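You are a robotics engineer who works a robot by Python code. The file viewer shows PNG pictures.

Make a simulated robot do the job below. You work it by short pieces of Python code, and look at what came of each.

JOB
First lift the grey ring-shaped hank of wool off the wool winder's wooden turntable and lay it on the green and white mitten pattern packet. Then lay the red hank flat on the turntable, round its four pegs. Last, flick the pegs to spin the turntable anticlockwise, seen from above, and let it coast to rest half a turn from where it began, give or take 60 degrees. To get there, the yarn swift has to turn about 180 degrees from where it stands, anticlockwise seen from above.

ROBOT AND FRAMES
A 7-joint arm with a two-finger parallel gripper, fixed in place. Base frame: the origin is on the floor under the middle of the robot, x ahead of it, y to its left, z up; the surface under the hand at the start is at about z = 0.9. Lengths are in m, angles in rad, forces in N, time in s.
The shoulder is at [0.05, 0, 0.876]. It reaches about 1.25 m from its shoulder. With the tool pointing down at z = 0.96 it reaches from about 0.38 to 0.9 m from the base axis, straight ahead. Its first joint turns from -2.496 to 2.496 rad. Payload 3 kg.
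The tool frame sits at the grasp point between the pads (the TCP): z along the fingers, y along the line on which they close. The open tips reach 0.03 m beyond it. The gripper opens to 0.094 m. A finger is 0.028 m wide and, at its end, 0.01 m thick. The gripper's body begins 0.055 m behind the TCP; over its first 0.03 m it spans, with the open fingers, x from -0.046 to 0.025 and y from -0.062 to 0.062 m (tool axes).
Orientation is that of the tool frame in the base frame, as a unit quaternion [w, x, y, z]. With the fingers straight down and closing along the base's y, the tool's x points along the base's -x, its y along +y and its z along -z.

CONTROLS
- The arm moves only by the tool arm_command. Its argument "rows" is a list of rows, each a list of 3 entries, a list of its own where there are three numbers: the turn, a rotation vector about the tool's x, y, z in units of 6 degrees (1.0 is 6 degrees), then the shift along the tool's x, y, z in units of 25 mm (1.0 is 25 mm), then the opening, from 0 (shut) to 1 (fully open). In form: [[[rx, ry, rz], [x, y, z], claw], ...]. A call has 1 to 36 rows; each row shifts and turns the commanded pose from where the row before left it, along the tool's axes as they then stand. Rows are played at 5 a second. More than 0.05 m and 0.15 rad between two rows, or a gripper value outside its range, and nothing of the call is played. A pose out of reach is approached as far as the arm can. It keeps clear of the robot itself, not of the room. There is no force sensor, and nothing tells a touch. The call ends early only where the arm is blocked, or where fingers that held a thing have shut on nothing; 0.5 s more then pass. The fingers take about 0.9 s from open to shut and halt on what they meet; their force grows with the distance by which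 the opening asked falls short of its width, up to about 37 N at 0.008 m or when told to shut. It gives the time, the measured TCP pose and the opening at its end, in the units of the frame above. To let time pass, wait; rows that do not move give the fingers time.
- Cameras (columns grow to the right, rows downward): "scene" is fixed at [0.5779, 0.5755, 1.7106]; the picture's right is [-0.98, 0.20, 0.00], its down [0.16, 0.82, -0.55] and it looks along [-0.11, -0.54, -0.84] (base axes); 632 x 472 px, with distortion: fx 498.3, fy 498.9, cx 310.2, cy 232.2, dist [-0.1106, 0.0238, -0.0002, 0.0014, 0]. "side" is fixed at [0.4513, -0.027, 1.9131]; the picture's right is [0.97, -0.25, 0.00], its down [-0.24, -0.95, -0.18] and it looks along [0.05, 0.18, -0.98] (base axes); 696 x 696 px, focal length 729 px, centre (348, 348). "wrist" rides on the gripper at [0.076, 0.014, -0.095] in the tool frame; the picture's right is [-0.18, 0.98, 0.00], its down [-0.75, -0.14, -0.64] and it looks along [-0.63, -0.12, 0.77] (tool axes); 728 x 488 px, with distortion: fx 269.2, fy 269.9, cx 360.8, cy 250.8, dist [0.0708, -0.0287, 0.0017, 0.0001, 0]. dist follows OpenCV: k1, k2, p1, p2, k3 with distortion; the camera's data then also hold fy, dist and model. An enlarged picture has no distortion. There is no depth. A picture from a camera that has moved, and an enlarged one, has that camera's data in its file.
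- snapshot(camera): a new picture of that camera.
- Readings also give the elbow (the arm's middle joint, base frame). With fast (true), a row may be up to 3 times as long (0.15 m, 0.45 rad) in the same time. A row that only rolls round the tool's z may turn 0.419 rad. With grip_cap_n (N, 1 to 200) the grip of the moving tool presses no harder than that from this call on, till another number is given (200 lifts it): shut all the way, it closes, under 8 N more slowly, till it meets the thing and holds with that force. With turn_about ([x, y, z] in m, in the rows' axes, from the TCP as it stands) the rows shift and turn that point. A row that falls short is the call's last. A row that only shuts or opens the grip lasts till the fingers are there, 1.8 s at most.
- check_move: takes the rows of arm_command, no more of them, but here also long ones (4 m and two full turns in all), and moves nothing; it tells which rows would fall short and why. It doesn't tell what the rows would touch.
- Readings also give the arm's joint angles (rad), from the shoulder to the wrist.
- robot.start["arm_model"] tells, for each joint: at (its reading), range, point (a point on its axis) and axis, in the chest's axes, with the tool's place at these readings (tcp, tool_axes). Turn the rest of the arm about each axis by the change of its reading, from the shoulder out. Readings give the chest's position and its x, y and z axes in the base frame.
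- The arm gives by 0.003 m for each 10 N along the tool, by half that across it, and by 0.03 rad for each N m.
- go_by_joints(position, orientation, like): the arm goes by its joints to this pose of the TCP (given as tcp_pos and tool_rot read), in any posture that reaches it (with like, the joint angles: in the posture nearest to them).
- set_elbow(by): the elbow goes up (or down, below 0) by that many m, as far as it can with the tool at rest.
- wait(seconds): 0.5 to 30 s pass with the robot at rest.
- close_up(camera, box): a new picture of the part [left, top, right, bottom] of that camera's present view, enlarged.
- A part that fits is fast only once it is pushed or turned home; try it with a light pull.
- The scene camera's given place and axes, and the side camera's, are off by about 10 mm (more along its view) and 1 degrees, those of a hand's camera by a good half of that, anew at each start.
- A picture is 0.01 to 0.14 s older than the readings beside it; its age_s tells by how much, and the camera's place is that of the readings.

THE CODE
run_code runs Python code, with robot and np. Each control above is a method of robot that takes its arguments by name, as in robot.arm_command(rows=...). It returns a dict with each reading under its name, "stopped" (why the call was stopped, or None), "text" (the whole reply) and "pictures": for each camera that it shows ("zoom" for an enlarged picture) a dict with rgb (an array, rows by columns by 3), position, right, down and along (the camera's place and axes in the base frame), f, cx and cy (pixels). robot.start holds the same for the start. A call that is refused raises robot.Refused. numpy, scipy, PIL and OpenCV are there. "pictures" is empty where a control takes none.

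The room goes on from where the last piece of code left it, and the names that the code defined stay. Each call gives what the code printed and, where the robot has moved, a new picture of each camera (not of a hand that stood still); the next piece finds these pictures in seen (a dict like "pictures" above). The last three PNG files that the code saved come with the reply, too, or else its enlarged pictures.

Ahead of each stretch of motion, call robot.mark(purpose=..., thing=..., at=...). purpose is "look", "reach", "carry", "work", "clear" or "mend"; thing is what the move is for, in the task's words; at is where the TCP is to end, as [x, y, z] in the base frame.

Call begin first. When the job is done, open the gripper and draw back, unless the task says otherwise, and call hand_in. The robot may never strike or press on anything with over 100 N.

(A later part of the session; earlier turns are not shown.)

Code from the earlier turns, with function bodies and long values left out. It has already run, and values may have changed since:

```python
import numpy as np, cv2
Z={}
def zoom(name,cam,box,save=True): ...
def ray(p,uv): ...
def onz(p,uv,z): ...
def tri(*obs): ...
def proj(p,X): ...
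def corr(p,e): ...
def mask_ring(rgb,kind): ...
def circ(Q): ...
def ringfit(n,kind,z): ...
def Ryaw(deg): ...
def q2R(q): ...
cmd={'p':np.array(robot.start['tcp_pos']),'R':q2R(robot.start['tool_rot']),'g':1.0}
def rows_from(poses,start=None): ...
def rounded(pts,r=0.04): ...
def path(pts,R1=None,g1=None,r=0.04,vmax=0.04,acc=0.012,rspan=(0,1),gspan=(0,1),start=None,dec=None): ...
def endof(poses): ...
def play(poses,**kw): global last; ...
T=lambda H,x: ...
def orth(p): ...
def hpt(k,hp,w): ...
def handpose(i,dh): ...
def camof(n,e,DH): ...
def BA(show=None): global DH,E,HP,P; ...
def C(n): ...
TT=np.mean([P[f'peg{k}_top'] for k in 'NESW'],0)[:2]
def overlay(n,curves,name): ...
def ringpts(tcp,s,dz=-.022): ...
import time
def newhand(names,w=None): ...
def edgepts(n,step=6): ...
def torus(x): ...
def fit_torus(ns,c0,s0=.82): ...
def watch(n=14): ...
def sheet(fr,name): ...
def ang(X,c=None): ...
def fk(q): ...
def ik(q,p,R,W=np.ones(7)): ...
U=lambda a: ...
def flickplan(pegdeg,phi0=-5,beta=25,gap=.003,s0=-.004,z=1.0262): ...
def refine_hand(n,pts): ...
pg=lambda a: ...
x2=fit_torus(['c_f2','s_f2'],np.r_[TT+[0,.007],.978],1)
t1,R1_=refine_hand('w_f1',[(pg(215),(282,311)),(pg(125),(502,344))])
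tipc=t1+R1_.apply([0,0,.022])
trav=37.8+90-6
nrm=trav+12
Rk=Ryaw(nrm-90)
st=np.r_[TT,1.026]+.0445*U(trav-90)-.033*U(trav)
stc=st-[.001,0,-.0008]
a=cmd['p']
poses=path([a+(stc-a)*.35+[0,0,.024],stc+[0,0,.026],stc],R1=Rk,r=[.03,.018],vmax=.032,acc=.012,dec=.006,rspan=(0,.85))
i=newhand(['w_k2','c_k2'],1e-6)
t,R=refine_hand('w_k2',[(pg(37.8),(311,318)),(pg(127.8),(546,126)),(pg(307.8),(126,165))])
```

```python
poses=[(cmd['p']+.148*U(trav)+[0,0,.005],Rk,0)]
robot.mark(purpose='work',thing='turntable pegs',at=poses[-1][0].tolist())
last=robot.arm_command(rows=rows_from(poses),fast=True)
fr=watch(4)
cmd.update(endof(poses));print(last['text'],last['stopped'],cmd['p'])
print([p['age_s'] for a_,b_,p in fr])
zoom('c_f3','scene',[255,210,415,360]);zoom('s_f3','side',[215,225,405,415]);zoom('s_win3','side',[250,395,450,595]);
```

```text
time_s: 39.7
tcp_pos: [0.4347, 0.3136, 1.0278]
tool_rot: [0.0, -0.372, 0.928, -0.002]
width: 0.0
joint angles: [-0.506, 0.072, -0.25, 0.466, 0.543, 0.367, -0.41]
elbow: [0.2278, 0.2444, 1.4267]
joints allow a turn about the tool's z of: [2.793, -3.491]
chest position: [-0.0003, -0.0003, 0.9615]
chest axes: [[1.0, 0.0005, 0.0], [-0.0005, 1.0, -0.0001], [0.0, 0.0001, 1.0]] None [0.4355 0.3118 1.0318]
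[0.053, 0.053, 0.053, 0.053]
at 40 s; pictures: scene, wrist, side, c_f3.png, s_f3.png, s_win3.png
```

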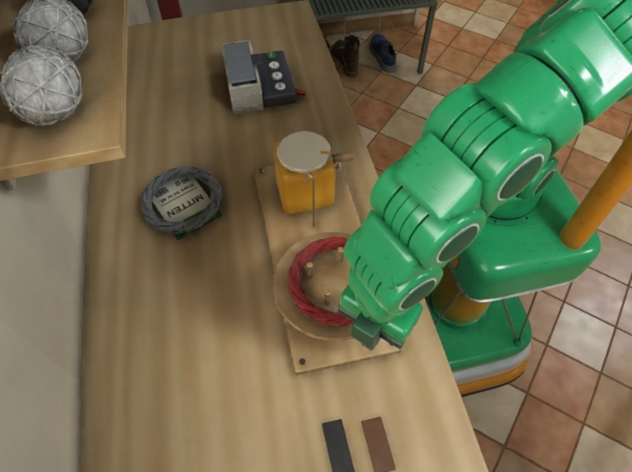

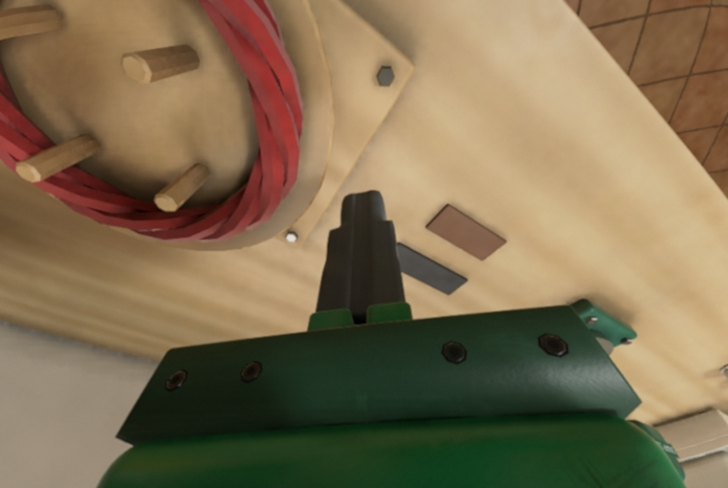

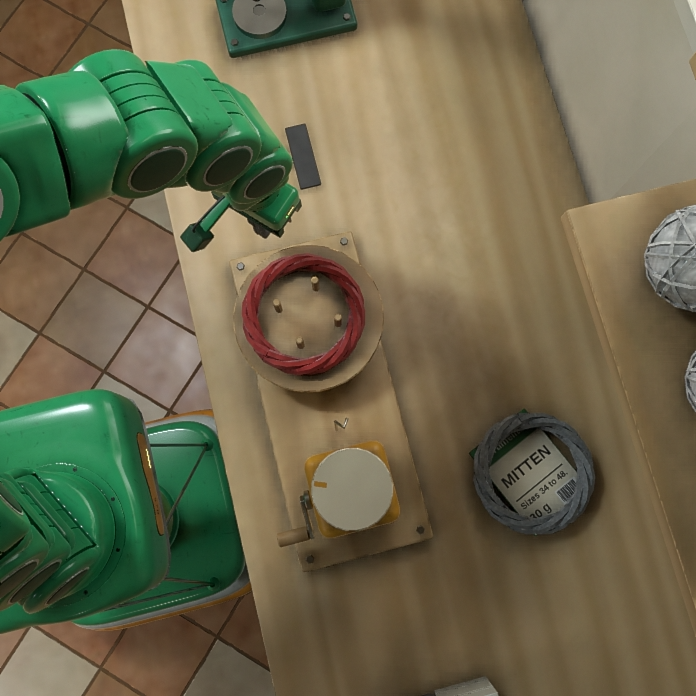

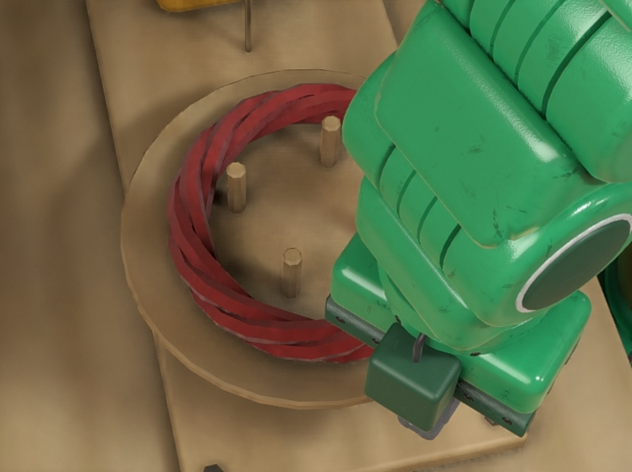

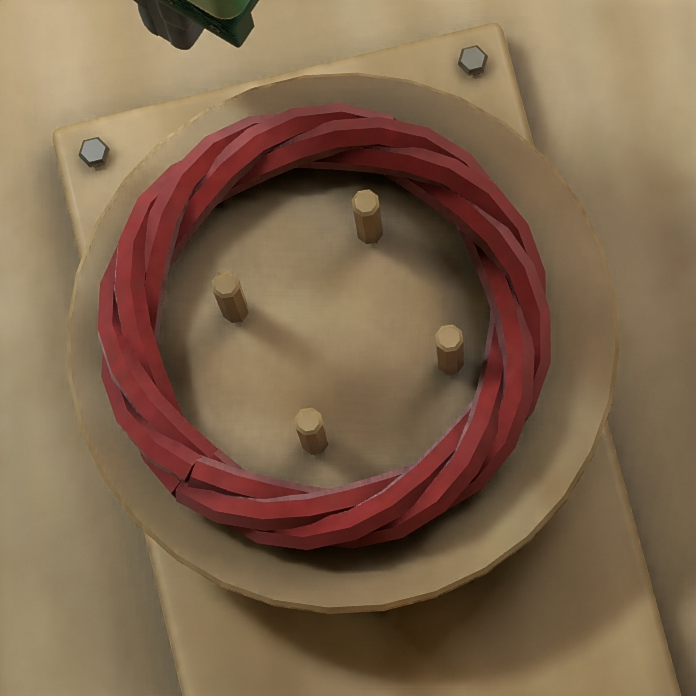

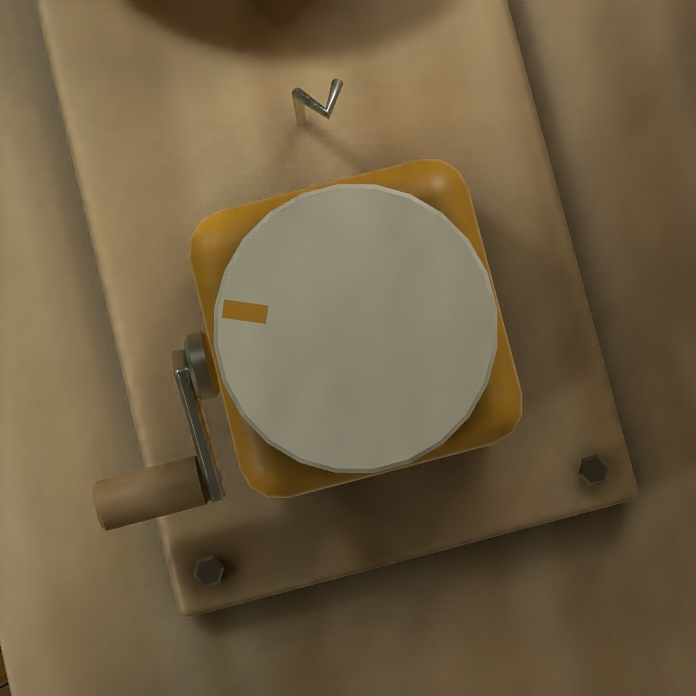

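```python
print('pegs',[ang(onz(C('s_f3'),uv,1.005)) for uv in[(366,202),(227,284),(308,420),(449,336)]])
zoom('w_f3','wrist',[0,0,400,268],False);newhand(['w_f3'],1e-6)
x3=fit_torus(['w_f3','c_f3','s_f3'],np.r_[TT+[-.005,.004],.978],1)
print('ring centre',ang(x3),'seam',ang(onz(C('s_f3'),(188,477),.987),x3[:2]))
# own planar toy model: hand on a spring, rounded fingertip, peg, geared winder, slipping hank
PR=dict(mh=(.7,5,1),k=(3000,10000,1),z=(.3,3,1),t1=(.01,.12,0),t2=(.003,.08,1),vl=(.3,1.3,1),tc=(.005,.02,1),mu=(.3,1.1,0),Is=(4e-4,1.5e-3,1),Ig=(3e-4,4e-3,1),te=(.005,.03,1),F=(5,120,1),b=(.2,15,1),G=(-.5,.9,0),Ir=(1.5e-4,5e-4,1),mr=(.5,1.3,0),dev=(-.05,.12,0),rho=(.002,.005,0))
def unpack(Uu): return {k:(lo*(hi/lo)**Uu[:,j] if lg else lo+(hi-lo)*Uu[:,j]) for j,(k,(lo,hi,lg)) in enumerate(PR.items())}
def sim(Uu,th0,phi0,a0,lat,beta,L,T,dt=.0005,Tend=None):
    p=unpack(Uu);n=len(Uu);z=lambda:np.zeros(n)
    r0,r1,r2,x,vx,y,vy,th,w,g,wg,tr_,wr,Fm,rel=[z() for _ in range(15)]
    It=p['Is']+p['Ig']+p['Ir'];c=2*p['z']*np.sqrt(p['k']*p['mh']);cb,sb=np.cos(np.radians(beta)),np.sin(np.radians(beta))
    mred=1/(1/p['mh']+.0016/(p['Is']+.5*p['Ig']));kc=mred/p['tc']**2;cc=2*mred/p['tc'];Ie=1/(1/p['Is']+1/p['Ig']);ke=Ie/p['te']**2;ce=2*Ie/p['te']
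    ar=p['mr']*140;G=np.maximum(p['G'],0)*p['F']*It;Fc=p['F']*It/p['Ig']*dt;dv=p['dev']*(L/T/.72)
    for s in range(int((Tend or T+.5)/dt)):
        r0=np.minimum(min(L,L*s*dt/T),r0+p['vl']*dt);r1+=(r0-r1)*dt/p['t1'];r2+=(r1-r2)*dt/p['t2']
        ph=np.radians(phi0)+th;sn,cs=np.sin(ph),np.cos(ph);dx=.04*sn-a0-x;dy=.04*cs-lat-y
        u=dx*cb-dy*sb;v=dx*sb+dy*cb
        eu=u-np.clip(u,p['rho']-.0108,.0108-p['rho']);ev=v-np.clip(v,p['rho']-.0135,.0135-p['rho']);d=np.hypot(eu,ev)+1e-9;pen=p['rho']+.005-d
        nx=(eu*cb+ev*sb)/d;ny=(-eu*sb+ev*cb)/d;rx=vx-.04*w*cs;ry=vy+.04*w*sn
        N=np.where(pen>0,np.maximum(0,kc*pen+cc*(rx*nx+ry*ny)),0);Ft=np.clip(300*(-rx*ny+ry*nx),-p['mu']*N,p['mu']*N)
        fx=N*nx-Ft*ny;fy=N*ny+Ft*nx;Fm=np.maximum(Fm,np.hypot(fx,fy));rel=np.where(N>0,th,rel)
        vx+=(p['k']*(r2-x)-c*vx-fx)/p['mh']*dt;vy+=(p['k']*(dv*r2-y)-c*vy-fy)/p['mh']*dt;x+=vx*dt;y+=vy*dt
        Te=ke*(th-g)+ce*(w-wg);dr=np.clip((w-wr)*.4,-ar*dt,ar*dt);wr+=dr
        w+=((.04*(fx*cs-fy*sn)-Te)*dt-dr*p['Ir'])/p['Is']
        wg+=(Te-p['b']*It*wg+G*np.sin(2*(np.radians(th0)+g)))/p['Ig']*dt;wg-=np.clip(wg,-Fc,Fc)
        th+=w*dt;g+=wg*dt;tr_+=wr*dt
    return np.degrees(th),np.degrees(th-tr_),Fm,np.degrees(rel)
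FL=[((1.1,1.1,-.0665,.0527,12,.112,.8),(33.9,4.2),(1.2,1.2)),((35,-5,-.0237,.042,25,.14,.2),(92.8,22),(4,3)),((127.8,6,-.0319,.0446,12,.148,.2),(114.3,39),(4,3))]
def chi(Uu):
    o=0
    for a_,ob,sg in FL:
        r=sim(Uu,*a_,Tend=a_[-1]+.4);o=o+((r[0]-ob[0])/sg[0])**2+((r[1]-ob[1])/sg[1])**2
    return np.nan_to_num(o,nan=1e9)
rng=np.random.default_rng(0);t0=time.time()
Uu=rng.random((12000,len(PR)));ch=chi(Uu);print(time.time()-t0,np.sort(ch)[[0,5,20,100,400]])
```

```text
pegs [(61.7, 0.0401), (152.1, 0.0395), (241.8, 0.0401), (332.3, 0.0399)]
824 rays; med mm 0.7942772195884562 x [ 0.4539  0.1937  0.9789  0.0178  0.019   0.9987  1.0054  0.0097 -0.1274] tilt deg [1.0171 1.0888]
ring centre (150.2, 0.0062) seam (216.6, 0.0739)
4.447866439819336 [15.4404 18.9445 26.9158 47.8859 85.0824]
at 40 s; pictures: w_f3.png, c_f3.png, s_f3.png
```

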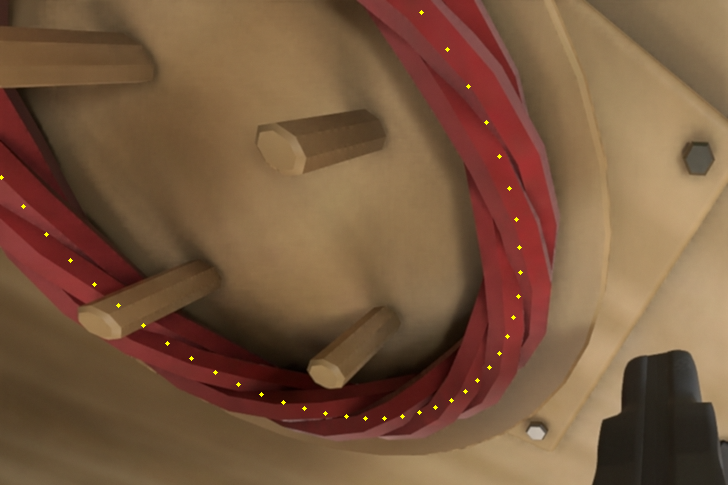

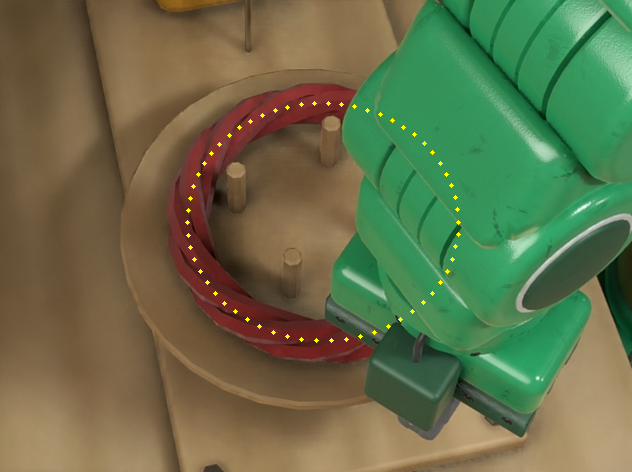

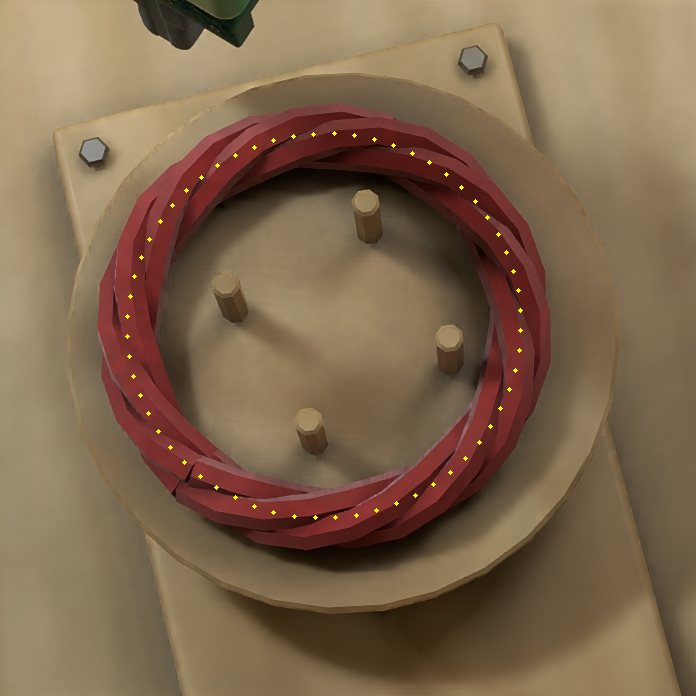

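```python
FL[2]=(FL[2][0],(114.2,32.4),(4,3))
t0=time.time()
Uu=rng.random((30000,len(PR)));ch=chi(Uu);bt=0;Np=2500
for b2 in [.02,.04,.08,.15,.25,.4,.6,.8,1]:
    w=np.exp(-.5*(b2-bt)*(ch-ch.min()));ix=rng.choice(len(ch),Np,p=w/w.sum());Uu,ch,bt=Uu[ix],ch[ix],b2
    for it in range(5):
        V=Uu+(Uu[rng.permutation(Np)]-Uu[rng.permutation(Np)])*rng.uniform(.1,.6,(Np,1))*(rng.random(Uu.shape)<.5);V=1-np.abs(1-np.abs(V))
        c2=chi(V);ok=np.log(rng.random(Np))<-.5*bt*(c2-ch);Uu[ok]=V[ok];ch[ok]=c2[ok]
print(time.time()-t0,np.percentile(ch,[5,50,95]))
for k,v in unpack(Uu).items():print(k,np.percentile(v,[5,50,95]))
def show(a_):
    r=sim(Uu,*a_,Tend=.9);pc=lambda v:np.round(np.percentile(v,[3,50,97])).astype(int)
    print(a_,'end',pc(a_[0]+r[0]),'push',pc(r[3]),'coast',pc(r[0]-r[3]),'F',pc(r[2]))
for f in FL[1:]:show(f[0])
for th0 in(0,20,38,55,70):
    for a0 in(-.032,-.042,-.055):show((th0,6,a0,.0446,12,.148,.2))
```

```text
63.83915829658508 [ 2.5584  7.4268 14.7501]
mh [0.8437 2.2327 4.5823]
k [3497.4992 6626.5658 9594.0436]
z [0.3395 1.0566 2.5534]
t1 [0.0152 0.0553 0.1091]
t2 [0.0035 0.0138 0.0595]
vl [0.4503 0.692  1.2268]
tc [0.0051 0.0069 0.012 ]
mu [0.3459 0.7365 1.0678]
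Is [0.0004 0.0007 0.0013]
Ig [0.0003 0.0008 0.0026]
te [0.0053 0.0098 0.0208]
F [31.1809 51.5343 83.688 ]
b [0.2475 1.2974 4.5317]
G [0.369  0.6103 0.7882]
Ir [0.0002 0.0003 0.0005]
mr [0.5055 0.5805 0.8501]
dev [-0.0358  0.0335  0.1026]
rho [0.0022 0.0036 0.0048]
(35, -5, -0.0237, 0.042, 25, 0.14, 0.2) end [122 129 136] push [48 53 60] coast [33 41 49] F [12 30 58]
(127.8, 6, -0.0319, 0.0446, 12, 0.148, 0.2) end [234 242 249] push [28 35 45] coast [65 78 89] F [ 30  68 134]
(0, 6, -0.032, 0.0446, 12, 0.148, 0.2) end [105 112 120] push [27 34 43] coast [65 79 89] F [ 30  68 134]
(0, 6, -0.042, 0.0446, 12, 0.148, 0.2) end [107 115 123] push [25 33 44] coast [67 82 93] F [ 35  78 155]
(0, 6, -0.055, 0.0446, 12, 0.148, 0.2) end [107 117 126] push [22 32 44] coast [68 85 96] F [ 38  87 172]
(20, 6, -0.032, 0.0446, 12, 0.148, 0.2) end [115 121 128] push [26 33 43] coast [56 68 77] F [ 30  68 134]
(20, 6, -0.042, 0.0446, 12, 0.148, 0.2) end [117 124 132] push [24 33 43] coast [57 71 82] F [ 35  78 155]
(20, 6, -0.055, 0.0446, 12, 0.148, 0.2) end [116 126 136] push [22 32 44] coast [58 74 85] F [ 38  87 172]
(38, 6, -0.032, 0.0446, 12, 0.148, 0.2) end [122 128 137] push [26 34 43] coast [45 57 67] F [ 30  68 134]
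(38, 6, -0.042, 0.0446, 12, 0.148, 0.2) end [123 131 141] push [24 33 43] coast [47 61 72] F [ 35  78 155]
(38, 6, -0.055, 0.0446, 12, 0.148, 0.2) end [123 133 145] push [21 32 44] coast [48 64 76] F [ 38  87 172]
(55, 6, -0.032, 0.0446, 12, 0.148, 0.2) end [129 137 148] push [27 34 43] coast [36 48 60] F [ 30  68 134]
(55, 6, -0.042, 0.0446, 12, 0.148, 0.2) end [131 140 153] push [24 33 44] coast [38 52 66] F [ 35  78 155]
(55, 6, -0.055, 0.0446, 12, 0.148, 0.2) end [130 142 157] push [22 32 44] coast [39 55 70] F [ 38  87 172]
(70, 6, -0.032, 0.0446, 12, 0.148, 0.2) end [138 147 161] push [27 34 44] coast [30 42 57] F [ 30  68 134]
(70, 6, -0.042, 0.0446, 12, 0.148, 0.2) end [139 150 166] push [25 33 44] coast [32 46 63] F [ 35  78 155]
(70, 6, -0.055, 0.0446, 12, 0.148, 0.2) end [138 152 170] push [22 32 45] coast [33 49 67] F [ 38  87 172]
at 40 s; pictures: none, as the robot has not moved
```

```python
def a_contact(phi0,lat,beta,rho=.0036):
    a=np.linspace(-.08,.02,2001);cb,sb=np.cos(np.radians(beta)),np.sin(np.radians(beta))
    dx=.04*np.sin(np.radians(phi0))-a;dy=.04*np.cos(np.radians(phi0))-lat;u=dx*cb-dy*sb;v=dx*sb+dy*cb
    d=np.hypot(u-np.clip(u,rho-.0108,.0108-rho),v-np.clip(v,rho-.0135,.0135-rho));return a[np.argmax(d<rho+.005)]
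import itertools
Us=Uu[rng.permutation(Np)[:120]];rowsout=[]
combos=list(itertools.product((0,25,50,75,100),(-35,-25,-15,-5),(.004,.010),(.037,.040,.043),(-10,0,10,20)))
Cb=np.array([(t_,p_,a_contact(p_,l_,b_)-g_,l_,b_,g_) for t_,p_,g_,l_,b_ in combos]);t0=time.time();out=[]
for blk in np.array_split(Cb,16):
    B=np.repeat(blk,len(Us),0);r=sim(np.tile(Us,(len(blk),1)),B[:,0],B[:,1],B[:,2],B[:,3],B[:,4],.149,.2,Tend=.8);out.append(np.array(r).reshape(4,len(blk),-1))
out=np.concatenate(out,1);print(time.time()-t0)
pc=lambda v:np.round(np.percentile(v,[3,50,97])).astype(int)
for t_ in(0,25,50,75,100):
  for Fl in(70,90):
    idx=[i for i in range(len(Cb)) if Cb[i,0]==t_ and np.percentile(out[2,i],97)<Fl]
    idx.sort(key=lambda i:-np.median(out[0,i]-out[3,i]))
    for i in idx[:3]:print(Fl,Cb[i],'end',pc(t_+out[0,i]),'push',pc(out[3,i]),'coast',pc(out[0,i]-out[3,i]),'F',pc(out[2,i]))
```

```text
7.651812553405762
70 [  0.     -15.      -0.0301   0.04     0.       0.004 ] end [124 134 152] push [54 61 70] coast [58 74 93] F [14 33 63]
70 [ 0.     -5.     -0.0232  0.043   0.      0.004 ] end [111 119 131] push [40 46 55] coast [61 73 86] F [14 31 60]
70 [  0.     -15.      -0.0312   0.043  -10.       0.004 ] end [116 125 142] push [44 52 64] coast [59 73 87] F [14 33 62]
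90 [ 0.     -5.     -0.0232  0.04    0.      0.004 ] end [117 128 142] push [46 53 61] coast [59 75 91] F [14 33 75]
90 [  0.     -25.      -0.0376   0.04   -10.       0.004 ] end [128 141 164] push [59 68 81] coast [49 74 96] F [14 35 88]
90 [  0.     -5.     -0.024   0.043 -10.      0.004] end [109 118 130] push [37 44 55] coast [59 74 86] F [14 34 73]
70 [ 25.     -35.      -0.0422   0.037   10.       0.004 ] end [154 172 206] push [78 87 98] coast [39 61 93] F [15 33 60]
70 [ 25.     -35.      -0.0427   0.04     0.       0.004 ] end [150 164 190] push [71 80 91] coast [43 61 85] F [14 32 60]
70 [25.     -5.     -0.0232  0.04    0.      0.004 ] end [129 135 149] push [46 53 61] coast [46 59 72] F [14 33 69]
90 [ 25.     -35.      -0.0427   0.037    0.       0.004 ] end [157 176 220] push [77 86 98] coast [ 38  64 105] F [15 36 85]
90 [ 25.     -25.      -0.0367   0.037    0.       0.004 ] end [148 163 189] push [69 77 87] coast [37 62 87] F [14 36 89]
90 [ 25.     -35.      -0.0422   0.037   10.       0.004 ] end [154 172 206] push [78 87 98] coast [39 61 93] F [15 33 60]
70 [ 50.     -35.      -0.0422   0.037   10.       0.004 ] end [185 220 260] push [78 88 98] coast [ 47  83 125] F [15 34 61]
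70 [ 50.     -35.      -0.0427   0.04     0.       0.004 ] end [175 199 246] push [71 80 92] coast [ 46  69 113] F [14 33 62]
70 [ 50.     -35.      -0.0422   0.037   20.       0.004 ] end [178 207 251] push [80 89 99] coast [ 39  69 110] F [17 35 60]
90 [ 50.     -35.      -0.0422   0.037   10.       0.004 ] end [185 220 260] push [78 88 98] coast [ 47  83 125] F [15 34 61]
90 [ 50.     -35.      -0.0427   0.04     0.       0.004 ] end [175 199 246] push [71 80 92] coast [ 46  69 113] F [14 33 62]
90 [ 50.     -35.      -0.0422   0.037   20.       0.004 ] end [178 207 251] push [80 89 99] coast [ 39  69 110] F [17 35 60]
70 [ 75.     -35.      -0.0422   0.037   10.       0.004 ] end [236 272 294] push [78 88 98] coast [ 70 110 130] F [15 34 62]
70 [ 75.     -35.      -0.0427   0.04     0.       0.004 ] end [226 260 285] push [71 81 92] coast [ 66 107 128] F [14 33 64]
70 [ 75.     -35.      -0.0422   0.037   20.       0.004 ] end [229 267 288] push [80 89 98] coast [ 65 104 122] F [18 36 60]
90 [ 75.     -35.      -0.0422   0.037   10.       0.004 ] end [236 272 294] push [78 88 98] coast [ 70 110 130] F [15 34 62]
90 [ 75.     -35.      -0.0427   0.04     0.       0.004 ] end [226 260 285] push [71 81 92] coast [ 66 107 128] F [14 33 64]
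90 [ 75.     -35.      -0.0422   0.037   20.       0.004 ] end [229 267 288] push [80 89 98] coast [ 65 104 122] F [18 36 60]
70 [100.     -35.      -0.0427   0.04     0.       0.004 ] end [264 289 311] push [70 80 92] coast [ 76 111 129] F [14 33 63]
70 [100.     -35.      -0.0422   0.037   10.       0.004 ] end [268 296 319] push [78 87 98] coast [ 79 111 130] F [16 35 61]
70 [100.     -35.      -0.0417   0.04    10.       0.004 ] end [261 288 309] push [72 82 92] coast [ 79 108 125] F [15 33 58]
90 [100.     -35.      -0.0427   0.04     0.       0.004 ] end [264 289 311] push [70 80 92] coast [ 76 111 129] F [14 33 63]
90 [100.     -35.      -0.0422   0.037   10.       0.004 ] end [268 296 319] push [78 87 98] coast [ 79 111 130] F [16 35 61]
90 [100.     -35.      -0.0417   0.04    10.       0.004 ] end [261 288 309] push [72 82 92] coast [ 79 108 125] F [15 33 58]
at 40 s; pictures: none, as the robot has not moved
```

```python
combos=list(itertools.product((0,10,20),(-35,-28,-20),(.004,),(.036,.038,.040),(-5,0,6)))
Us=Uu[rng.permutation(Np)[:300]]
Cb=np.array([(t_,p_,a_contact(p_,l_,b_)-g_,l_,b_,g_) for t_,p_,g_,l_,b_ in combos]);out=[]
for blk in np.array_split(Cb,8):
    B=np.repeat(blk,len(Us),0);r=sim(np.tile(Us,(len(blk),1)),B[:,0],B[:,1],B[:,2],B[:,3],B[:,4],.149,.2,Tend=.8);out.append(np.array(r).reshape(4,len(blk),-1))
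out=np.concatenate(out,1)
for i in range(len(Cb)):print(Cb[i,:5],'end',pc(Cb[i,0]+out[0,i]),'push',pc(out[3,i]),'coast',pc(out[0,i]-out[3,i]),'F',pc(out[2,i]))
```

```text
31  72 105] F [ 17  44 134]
[  0.     -28.      -0.0386   0.036    0.    ] end [132 152 178] push [71 81 95] coast [ 40  71 101] F [ 16  39 117]
[  0.     -28.      -0.0386   0.036    6.    ] end [135 152 173] push [72 82 93] coast [46 69 95] F [15 35 82]
[  0.     -28.      -0.0388   0.038   -5.    ] end [130 149 169] push [66 76 91] coast [40 73 98] F [ 15  38 110]
[  0.     -28.      -0.0386   0.038    0.    ] end [134 149 169] push [67 77 90] coast [47 72 98] F [14 35 88]
[  0.     -28.      -0.0383   0.038    6.    ] end [134 148 168] push [68 78 88] coast [51 69 93] F [14 33 64]
[  0.    -28.     -0.039   0.04   -5.   ] end [131 144 164] push [61 72 86] coast [51 73 94] F [14 34 82]
[  0.     -28.      -0.0386   0.04     0.    ] end [132 144 163] push [63 72 84] coast [53 71 93] F [14 32 66]
[  0.     -28.      -0.0382   0.04     6.    ] end [130 143 162] push [64 74 84] coast [53 69 91] F [14 32 58]
[  0.     -20.      -0.0334   0.036   -5.    ] end [117 146 170] push [64 74 87] coast [ 30  72 101] F [ 17  46 143]
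[  0.     -20.      -0.0334   0.036    0.    ] end [126 147 168] push [65 74 88] coast [40 73 98] F [ 15  41 127]
[  0.     -20.      -0.0337   0.036    6.    ] end [130 145 165] push [66 75 85] coast [46 71 94] F [15 36 92]
[  0.     -20.      -0.0335   0.038   -5.    ] end [124 143 161] push [60 69 84] coast [41 73 97] F [ 15  40 120]
[  0.     -20.      -0.0334   0.038    0.    ] end [129 143 161] push [61 70 83] coast [48 73 95] F [ 14  37 100]
[  0.     -20.      -0.0335   0.038    6.    ] end [130 142 158] push [62 71 80] coast [53 71 91] F [14 33 72]
[  0.     -20.      -0.0338   0.04    -5.    ] end [125 138 155] push [55 65 79] coast [52 74 93] F [13 36 98]
[  0.     -20.      -0.0334   0.04     0.    ] end [127 138 155] push [57 65 76] coast [54 73 91] F [13 33 76]
[  0.     -20.      -0.0333   0.04     6.    ] end [126 137 154] push [58 67 76] coast [55 70 88] F [14 32 59]
[ 10.     -35.      -0.0431   0.036   -5.    ] end [137 164 196] push [ 76  88 102] coast [ 27  67 103] F [ 18  43 128]
[ 10.     -35.      -0.0427   0.036    0.    ] end [141 165 192] push [ 76  88 102] coast [32 67 99] F [ 17  38 111]
[ 10.     -35.      -0.0425   0.036    6.    ] end [142 163 188] push [ 78  88 100] coast [36 65 95] F [16 35 78]
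[ 10.     -35.      -0.0432   0.038   -5.    ] end [141 160 181] push [72 83 98] coast [36 67 94] F [ 15  38 103]
[ 10.     -35.      -0.0427   0.038    0.    ] end [141 159 181] push [72 83 97] coast [36 66 93] F [15 34 80]
[ 10.     -35.      -0.0422   0.038    6.    ] end [139 158 181] push [73 84 95] coast [41 64 92] F [16 33 62]
[ 10.     -35.      -0.0434   0.04    -5.    ] end [139 154 172] push [67 78 92] coast [45 66 89] F [14 32 71]
[ 10.     -35.      -0.0427   0.04     0.    ] end [138 154 174] push [67 79 91] coast [44 65 90] F [14 32 60]
[ 10.     -35.      -0.0421   0.04     6.    ] end [136 153 174] push [68 80 91] coast [43 63 87] F [16 33 59]
[ 10.     -28.      -0.0387   0.036   -5.    ] end [130 157 184] push [70 81 95] coast [28 66 98] F [ 17  45 135]
[ 10.     -28.      -0.0386   0.036    0.    ] end [137 158 181] push [71 81 95] coast [34 66 95] F [ 15  40 119]
[ 10.     -28.      -0.0386   0.036    6.    ] end [140 157 177] push [73 82 93] coast [41 64 89] F [15 35 84]
[ 10.     -28.      -0.0388   0.038   -5.    ] end [134 154 173] push [66 77 92] coast [35 67 91] F [ 15  38 111]
[ 10.     -28.      -0.0386   0.038    0.    ] end [138 153 171] push [67 77 90] coast [42 66 89] F [14 35 89]
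[ 10.     -28.      -0.0383   0.038    6.    ] end [138 152 169] push [69 78 88] coast [45 64 86] F [14 33 64]
[ 10.    -28.     -0.039   0.04   -5.   ] end [135 148 165] push [61 72 86] coast [46 67 87] F [14 34 84]
[ 10.     -28.      -0.0386   0.04     0.    ] end [135 148 165] push [63 73 84] coast [49 65 87] F [13 32 66]
[ 10.     -28.      -0.0382   0.04     6.    ] end [135 147 164] push [64 74 84] coast [48 63 85] F [14 32 59]
[ 10.     -20.      -0.0334   0.036   -5.    ] end [123 150 174] push [64 74 87] coast [27 66 96] F [ 17  47 143]
[ 10.     -20.      -0.0334   0.036    0.    ] end [130 150 171] push [65 74 88] coast [34 66 92] F [ 15  41 127]
[ 10.     -20.      -0.0337   0.036    6.    ] end [136 150 167] push [66 75 85] coast [43 65 87] F [15 36 93]
[ 10.     -20.      -0.0335   0.038   -5.    ] end [127 147 163] push [60 70 84] coast [37 68 88] F [ 15  40 120]
[ 10.     -20.      -0.0334   0.038    0.    ] end [133 147 163] push [61 70 83] coast [43 67 87] F [14 37 98]
[ 10.     -20.      -0.0335   0.038    6.    ] end [134 145 161] push [62 71 80] coast [48 65 84] F [14 33 72]
[ 10.     -20.      -0.0338   0.04    -5.    ] end [130 142 157] push [55 65 79] coast [46 67 85] F [13 35 96]
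[ 10.     -20.      -0.0334   0.04     0.    ] end [132 142 157] push [57 66 77] coast [50 66 85] F [13 33 75]
[ 10.     -20.      -0.0333   0.04     6.    ] end [130 141 155] push [58 67 76] coast [50 64 82] F [14 33 59]
[ 20.     -35.      -0.0431   0.036   -5.    ] end [144 172 207] push [ 77  88 103] coast [ 24  64 102] F [ 18  45 132]
[ 20.     -35.      -0.0427   0.036    0.    ] end [149 173 204] push [ 77  88 102] coast [ 29  65 102] F [ 18  40 114]
[ 20.     -35.      -0.0425   0.036    6.    ] end [148 171 200] push [ 78  89 101] coast [30 63 95] F [16 35 83]
[ 20.     -35.      -0.0432   0.038   -5.    ] end [147 167 190] push [72 83 99] coast [31 63 92] F [ 16  39 108]
[ 20.     -35.      -0.0427   0.038    0.    ] end [149 167 191] push [73 84 97] coast [37 63 91] F [15 35 83]
[ 20.     -35.      -0.0422   0.038    6.    ] end [147 166 188] push [74 85 96] coast [37 62 89] F [16 34 62]
[ 20.     -35.      -0.0434   0.04    -5.    ] end [145 160 179] push [67 79 93] coast [41 62 83] F [14 33 74]
[ 20.     -35.      -0.0427   0.04     0.    ] end [145 161 180] push [68 79 92] coast [41 61 85] F [14 32 60]
[ 20.     -35.      -0.0421   0.04     6.    ] end [142 160 180] push [69 80 91] coast [38 59 82] F [16 33 59]
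[ 20.     -28.      -0.0387   0.036   -5.    ] end [135 164 190] push [70 81 95] coast [24 63 94] F [ 18  46 137]
[ 20.     -28.      -0.0386   0.036    0.    ] end [143 164 188] push [72 82 95] coast [29 63 92] F [ 16  41 123]
[ 20.     -28.      -0.0386   0.036    6.    ] end [146 164 184] push [73 83 94] coast [37 61 86] F [15 36 88]
[ 20.     -28.      -0.0388   0.038   -5.    ] end [140 159 178] push [66 77 92] coast [31 62 87] F [ 15  39 112]
[ 20.     -28.      -0.0386   0.038    0.    ] end [144 159 177] push [68 77 90] coast [39 62 85] F [14 36 93]
[ 20.     -28.      -0.0383   0.038    6.    ] end [143 158 176] push [69 79 89] coast [40 60 80] F [14 34 66]
[ 20.    -28.     -0.039   0.04   -5.   ] end [140 153 169] push [62 72 86] coast [40 61 81] F [14 35 86]
[ 20.     -28.      -0.0386   0.04     0.    ] end [141 153 169] push [63 73 85] coast [43 61 80] F [13 33 67]
[ 20.     -28.      -0.0382   0.04     6.    ] end [140 153 169] push [65 74 84] coast [43 58 77] F [14 32 59]
[ 20.     -20.      -0.0334   0.036   -5.    ] end [127 156 178] push [64 74 87] coast [24 61 90] F [ 18  47 143]
[ 20.     -20.      -0.0334   0.036    0.    ] end [134 156 175] push [65 74 88] coast [30 62 86] F [ 16  42 127]
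[ 20.     -20.      -0.0337   0.036    6.    ] end [140 156 172] push [66 75 86] coast [38 60 81] F [15 37 97]
[ 20.     -20.      -0.0335   0.038   -5.    ] end [132 152 168] push [60 70 84] coast [33 62 82] F [ 15  41 119]
[ 20.     -20.      -0.0334   0.038    0.    ] end [138 152 167] push [61 70 83] coast [38 61 81] F [14 37 99]
[ 20.     -20.      -0.0335   0.038    6.    ] end [138 151 165] push [62 71 81] coast [43 59 78] F [14 34 73]
[ 20.     -20.      -0.0338   0.04    -5.    ] end [135 147 160] push [56 65 79] coast [40 62 78] F [13 36 96]
[ 20.     -20.      -0.0334   0.04     0.    ] end [135 146 160] push [57 66 77] coast [44 61 78] F [13 33 76]
[ 20.     -20.      -0.0333   0.04     6.    ] end [135 146 158] push [58 67 76] coast [45 59 76] F [13 33 60]
at 40 s; pictures: none, as the robot has not moved
```

```python
t,R=refine_hand('w_f3',[(pg(62),(326,372)),(pg(152),(281,149)),(pg(332),(99,322))]);print(t,t-cmd['p'])
OFF=np.array([.0005,.0008,-.0028])
yaw=34;Rk=Ryaw(yaw)
def gapto(tcp,peg,yaw,rho=.0036):
    d=np.array(peg)[:2]-np.array(tcp)[:2];v=d@U(yaw)[:2];u=d@U(yaw+90)[:2]
    return np.hypot(u-np.clip(u,rho-.0108,.0108-rho),v-np.clip(v,rho-.0135,.0135-rho))-rho-.005
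def behind(psi):
    for s in np.arange(.012,.03,.0001):
        q=pg(psi)+s*U(psi+90)
        if gapto(q,pg(psi),yaw)>0:return np.r_[q[:2],1.0265]
pre=[np.array(p) for p in[(.431,.303,1.028),(.418,.280,1.0275),(.402,.251,1.027),(.391,.222,1.0265),(.390,.197,1.0265),(.398,.183,1.0265),(.409,.183,1.0265)]]
psis=[152,138,120,100,80,60,40,20,0,-20,-40,-58,-72,-82,-87]
pts=pre+[behind(a_) for a_ in psis]
print([round(min(gapto(p+(q-p)*f,pg(a_),yaw) for a_ in(62,152,242) for f in np.linspace(0,1,9)),4) for p,q in zip(pts[:7],pts[1:8])])
poses=[(p-OFF,Ryaw(np.interp(k,[-1,3],[43.8,yaw])),0) for k,p in enumerate(pts)]
msg=robot.check_move(rows=rows_from(poses))['text'];print(msg)
if msg.startswith('every') and np.abs(t-cmd['p']-OFF).max()<.002:
    robot.mark(purpose='mend',thing='turntable pegs',at=pts[-1].tolist())
    play(poses)
    zoom('w_b','wrist',[200,60,650,361]);zoom('c_b','scene',[255,210,415,360]);zoom('s_winb','side',[250,395,450,595])
    i=newhand(['w_b','c_b'],1e-6);print(handpose(i,DH[i])[0]-pts[-1])
```

```text
res [ 0.4  0.7  1.1 -0.   0.   0.4  0.1  0.8 -0.3 -0.5  0.3  0.1]
[0.4336 0.3141 1.0288] [-0.0019  0.0023 -0.003 ]
[np.float64(0.0514), np.float64(0.031), np.float64(0.0154), np.float64(0.0126), np.float64(0.0166), np.float64(0.0097), np.float64(0.0)]
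every row is in reach
at 40 s; pictures: scene, wrist, side
```

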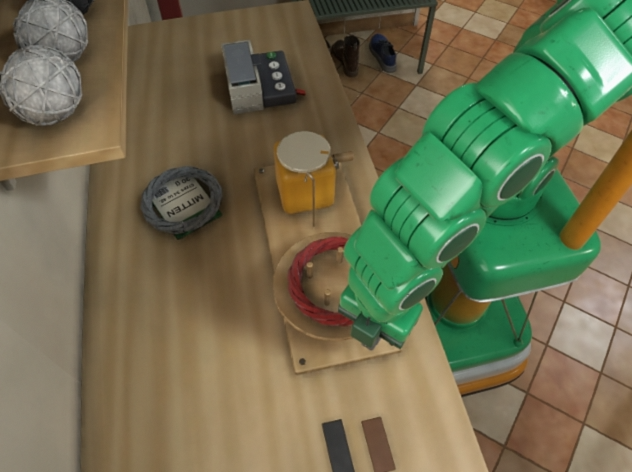

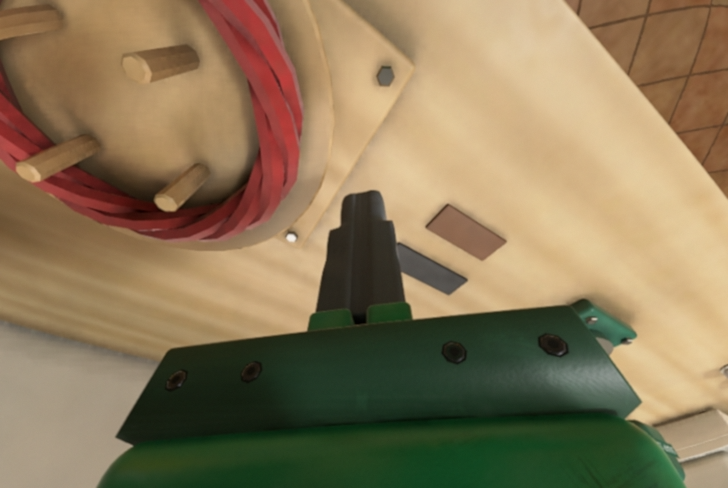

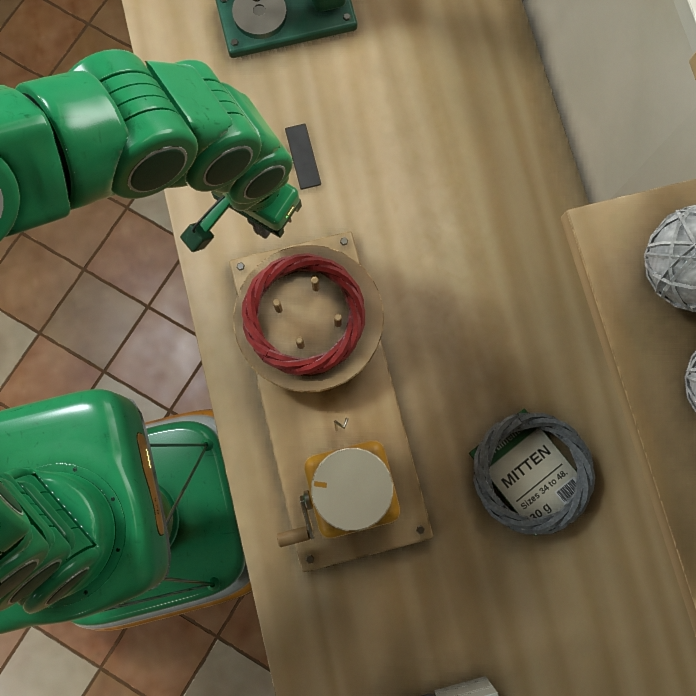

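```python
OFF=np.array([-.0005,.0014,-.0028])
poses=[(p-OFF,Ryaw(np.interp(k,[-1,3],[43.8,yaw])),0) for k,p in enumerate(pts)]
robot.mark(purpose='mend',thing='turntable pegs',at=pts[-1].tolist())
play(poses)
zoom('w_b','wrist',[200,60,650,361]);zoom('c_b','scene',[255,210,415,360]);zoom('s_winb','side',[250,395,450,595])
i=newhand(['w_b','c_b'],1e-6);print(handpose(i,DH[i])[0]-pts[-1])
```

```text
22 rows; time_s: 44.1
tcp_pos: [0.4945, 0.1761, 1.0264]
tool_rot: [-0.009, -0.285, 0.958, 0.013]
width: 0.0
joint angles: [-0.232, 0.066, -0.19, 0.482, 0.459, 0.356, -0.508]
elbow: [0.2882, 0.1553, 1.4383]
joints allow a turn about the tool's z of: [3.84, -3.316]
chest position: [-0.0003, -0.0004, 0.9615]
chest axes: [[1.0, 0.0005, -0.0001], [-0.0005, 1.0, -0.0001], [0.0001, 0.0001, 1.0]]
stopped in row 20: the arm was blocked; the commanded pose is now the measured one | stopped: stopped in row 20: the arm was blocked; the commanded pose is now the measured one
err mm [11.9 25.8 -2.9] rot deg [ 1.12  1.42 -0.86]
[0.0119 0.0244 0.0002]
at 44 s; pictures: scene, wrist, side, w_b.png, c_b.png, s_winb.png
```

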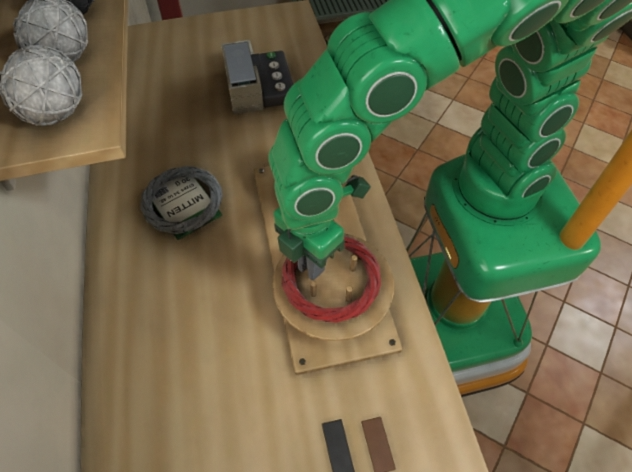

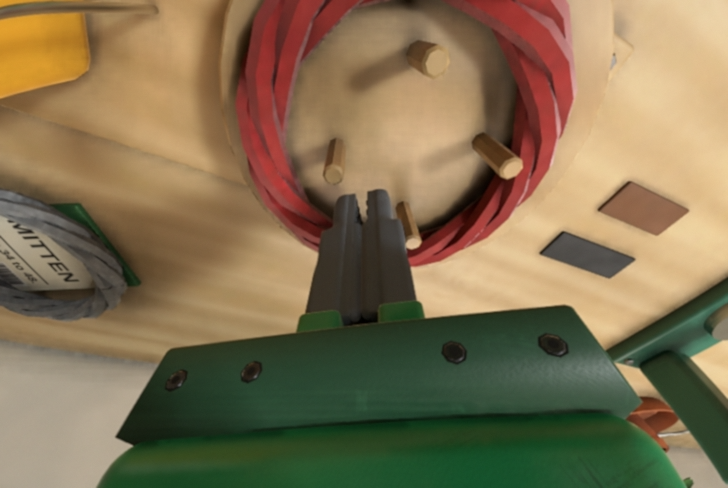

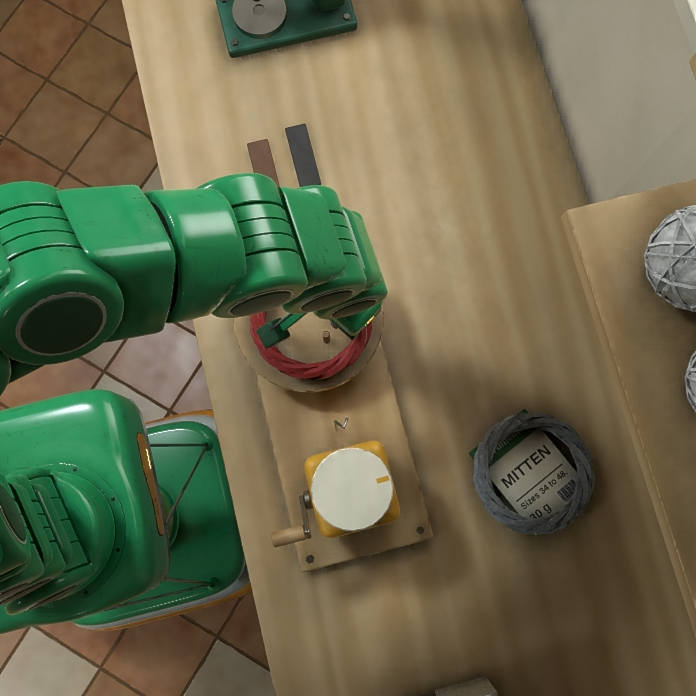

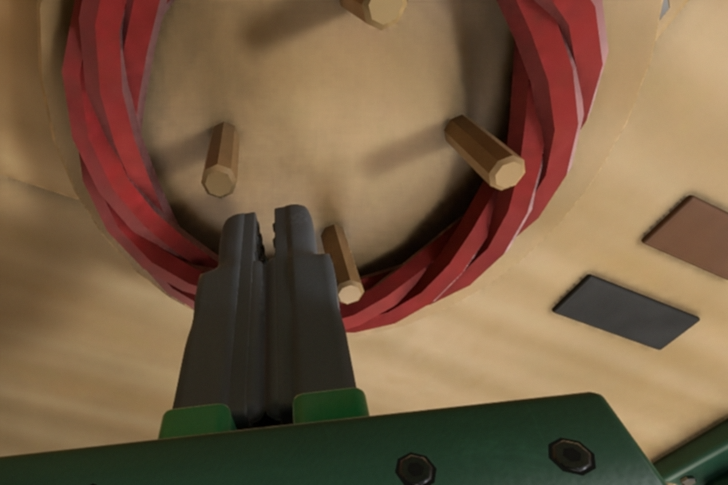

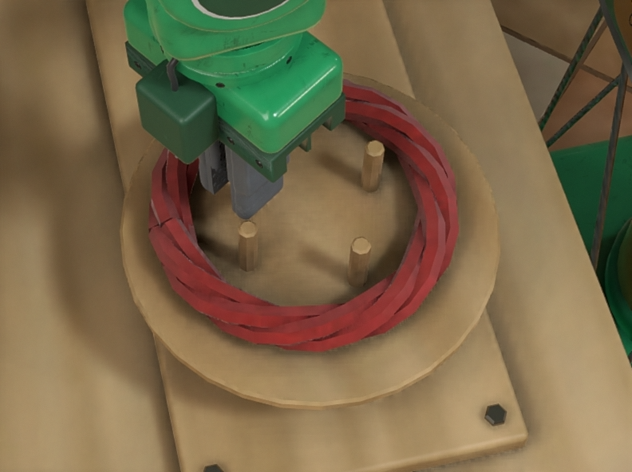

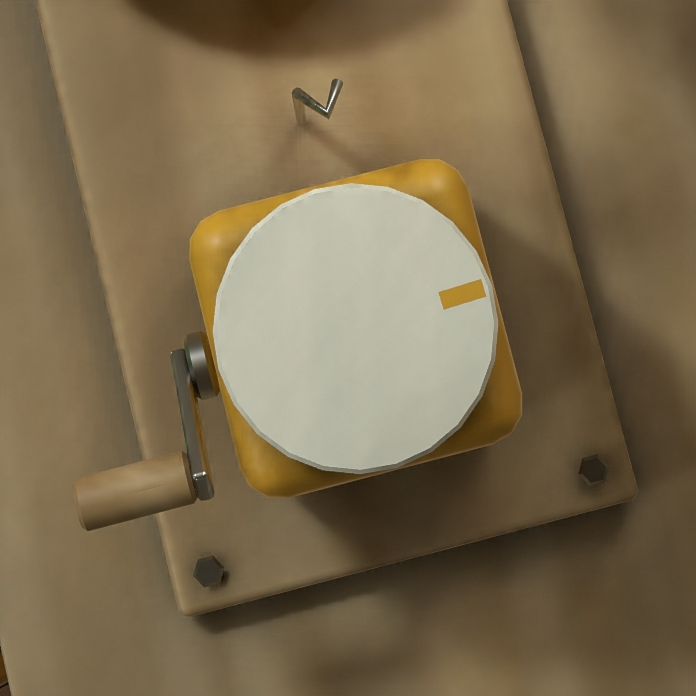

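```python
print('pegs',[ang(onz(C('c_b'),uv,1.005)) for uv in[(248,229),(362,245),(375,148)]])
mk=onz(C('s_winb'),(462,294),1.0403);m0=onz(C('s_win'),(383,438),1.0403);cc_=onz(C('s_winb'),(355,327),1.0403)[:2];print('mark/4',((ang(mk,cc_)[0]-ang(m0,cc_)[0])%360)/4)
t,R=refine_hand('w_b',[(pg(22.7),(350,293)),(pg(112.7),(509,173)),(pg(292.7),(218,182))])
print(t,np.degrees((R*Ryaw(34).inv()).as_rotvec()),[round(gapto(t,pg(a_),33),4) for a_ in(22.7,292.7)])
xb=fit_torus(['w_b','c_b'],np.r_[TT+[.002,-.006],.978],1);print(ang(xb))
zoom('w_fing','wrist',[270,170,470,340]);print(Z['w_fing']['age_s'])
```

```text
pegs [(23.5, 0.0401), (113.6, 0.0403), (202.9, 0.0402)]
mark/4 23.125
res [ 0.1  0.7 -0.   0.2  0.1 -0.7 -0.9  0.1  0.3  0.9  0.6 -0.9]
[0.4941 0.1772 1.0267] [ 1.1788  1.4667 -1.0439] [np.float64(0.009), np.float64(0.0106)]
439 rays; med mm 1.0201502469576558 x [ 0.4622  0.1853  0.9794 -0.0043 -0.0221  0.9948  1.0038  0.0095  0.0131] tilt deg [-0.2436 -1.2654]
(299.3, 0.0061)
0.042
at 44 s; pictures: w_b.png, c_b.png, w_fing.png
```

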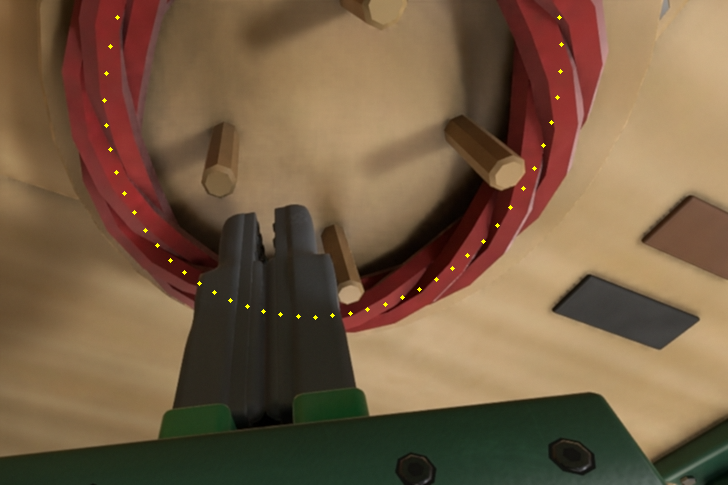

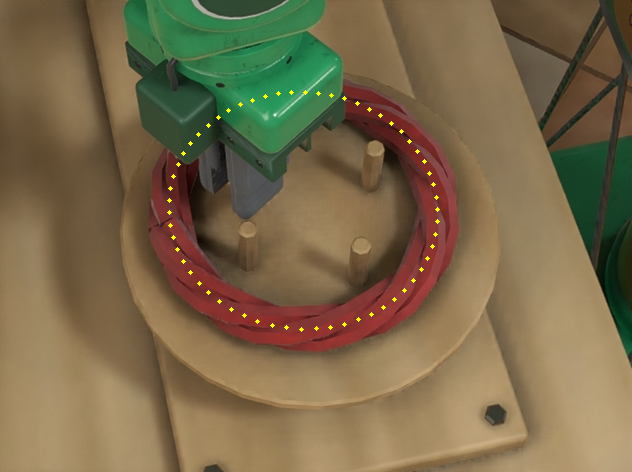

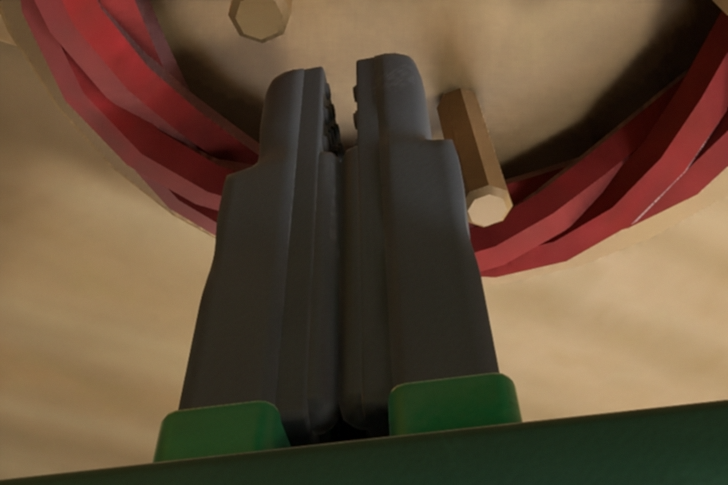

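```python
cmd.update(p=t.copy(),R=R,g=0)
TH0=23.2;trav=TH0+90+28;beta=3;yaw=trav+beta-90;Rk=Ryaw(yaw)
a0=a_contact(-28,.039,beta)-.0055
st=np.r_[TT,1.0258]+.039*U(trav-90)+a0*U(trav);print(st,a0)
robot.mark(purpose='mend',thing='turntable pegs',at=st.tolist())
poses=path([st-.010*U(trav)-.003*U(trav-90),st],R1=Rk,r=.01,vmax=.012,acc=.006,dec=.004,rspan=(0,.9))
print([round(gapto(p,pg(TH0),33+(yaw-33)*(k+1)/len(poses)),4) for k,(p,_,_) in enumerate(poses)])
play(poses)
zoom('w_k3','wrist',[290,60,650,301]);zoom('c_k3','scene',[255,210,415,360])
i=newhand(['w_k3','c_k3'],1e-6);t,R=handpose(i,DH[i]);print(t,t-st)
print(proj(C('w_k3'),pg(TH0)),proj(C('w_k3'),pg(TH0+90)),proj(C('w_k3'),pg(TH0-90)))
print(robot.check_move(rows=rows_from([(cmd['p']+.149*U(trav),Rk,0)]))['text'])
```

```text
[0.5148 0.196  1.0258] -0.0399
[np.float64(0.0085), np.float64(0.0085), np.float64(0.0116), np.float64(0.0108), np.float64(0.0069), np.float64(0.0055)]
6 rows; time_s: 45.7
tcp_pos: [0.5147, 0.1953, 1.0274]
tool_rot: [0.001, -0.456, 0.89, -0.002]
width: 0.0
joint angles: [-0.288, 0.084, -0.15, 0.464, 0.333, 0.347, -0.754]
elbow: [0.3063, 0.1567, 1.4392]
joints allow a turn about the tool's z of: [4.014, -2.967]
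chest position: [-0.0003, -0.0004, 0.9615]
chest axes: [[1.0, 0.0005, -0.0001], [-0.0005, 1.0, -0.0001], [0.0001, 0.0001, 1.0]] | stopped: None
err mm [-0.1 -0.7  1.6] rot deg [-0.15 -0.21  0.06]
[0.5138 0.1943 1.0269] [-0.001  -0.0017  0.0011]
[246.7732 309.8925] [497.4118 216.6217] [147.8206  74.4131]
every row is in reach
at 46 s; pictures: scene, wrist, side, w_k3.png, c_k3.png
```

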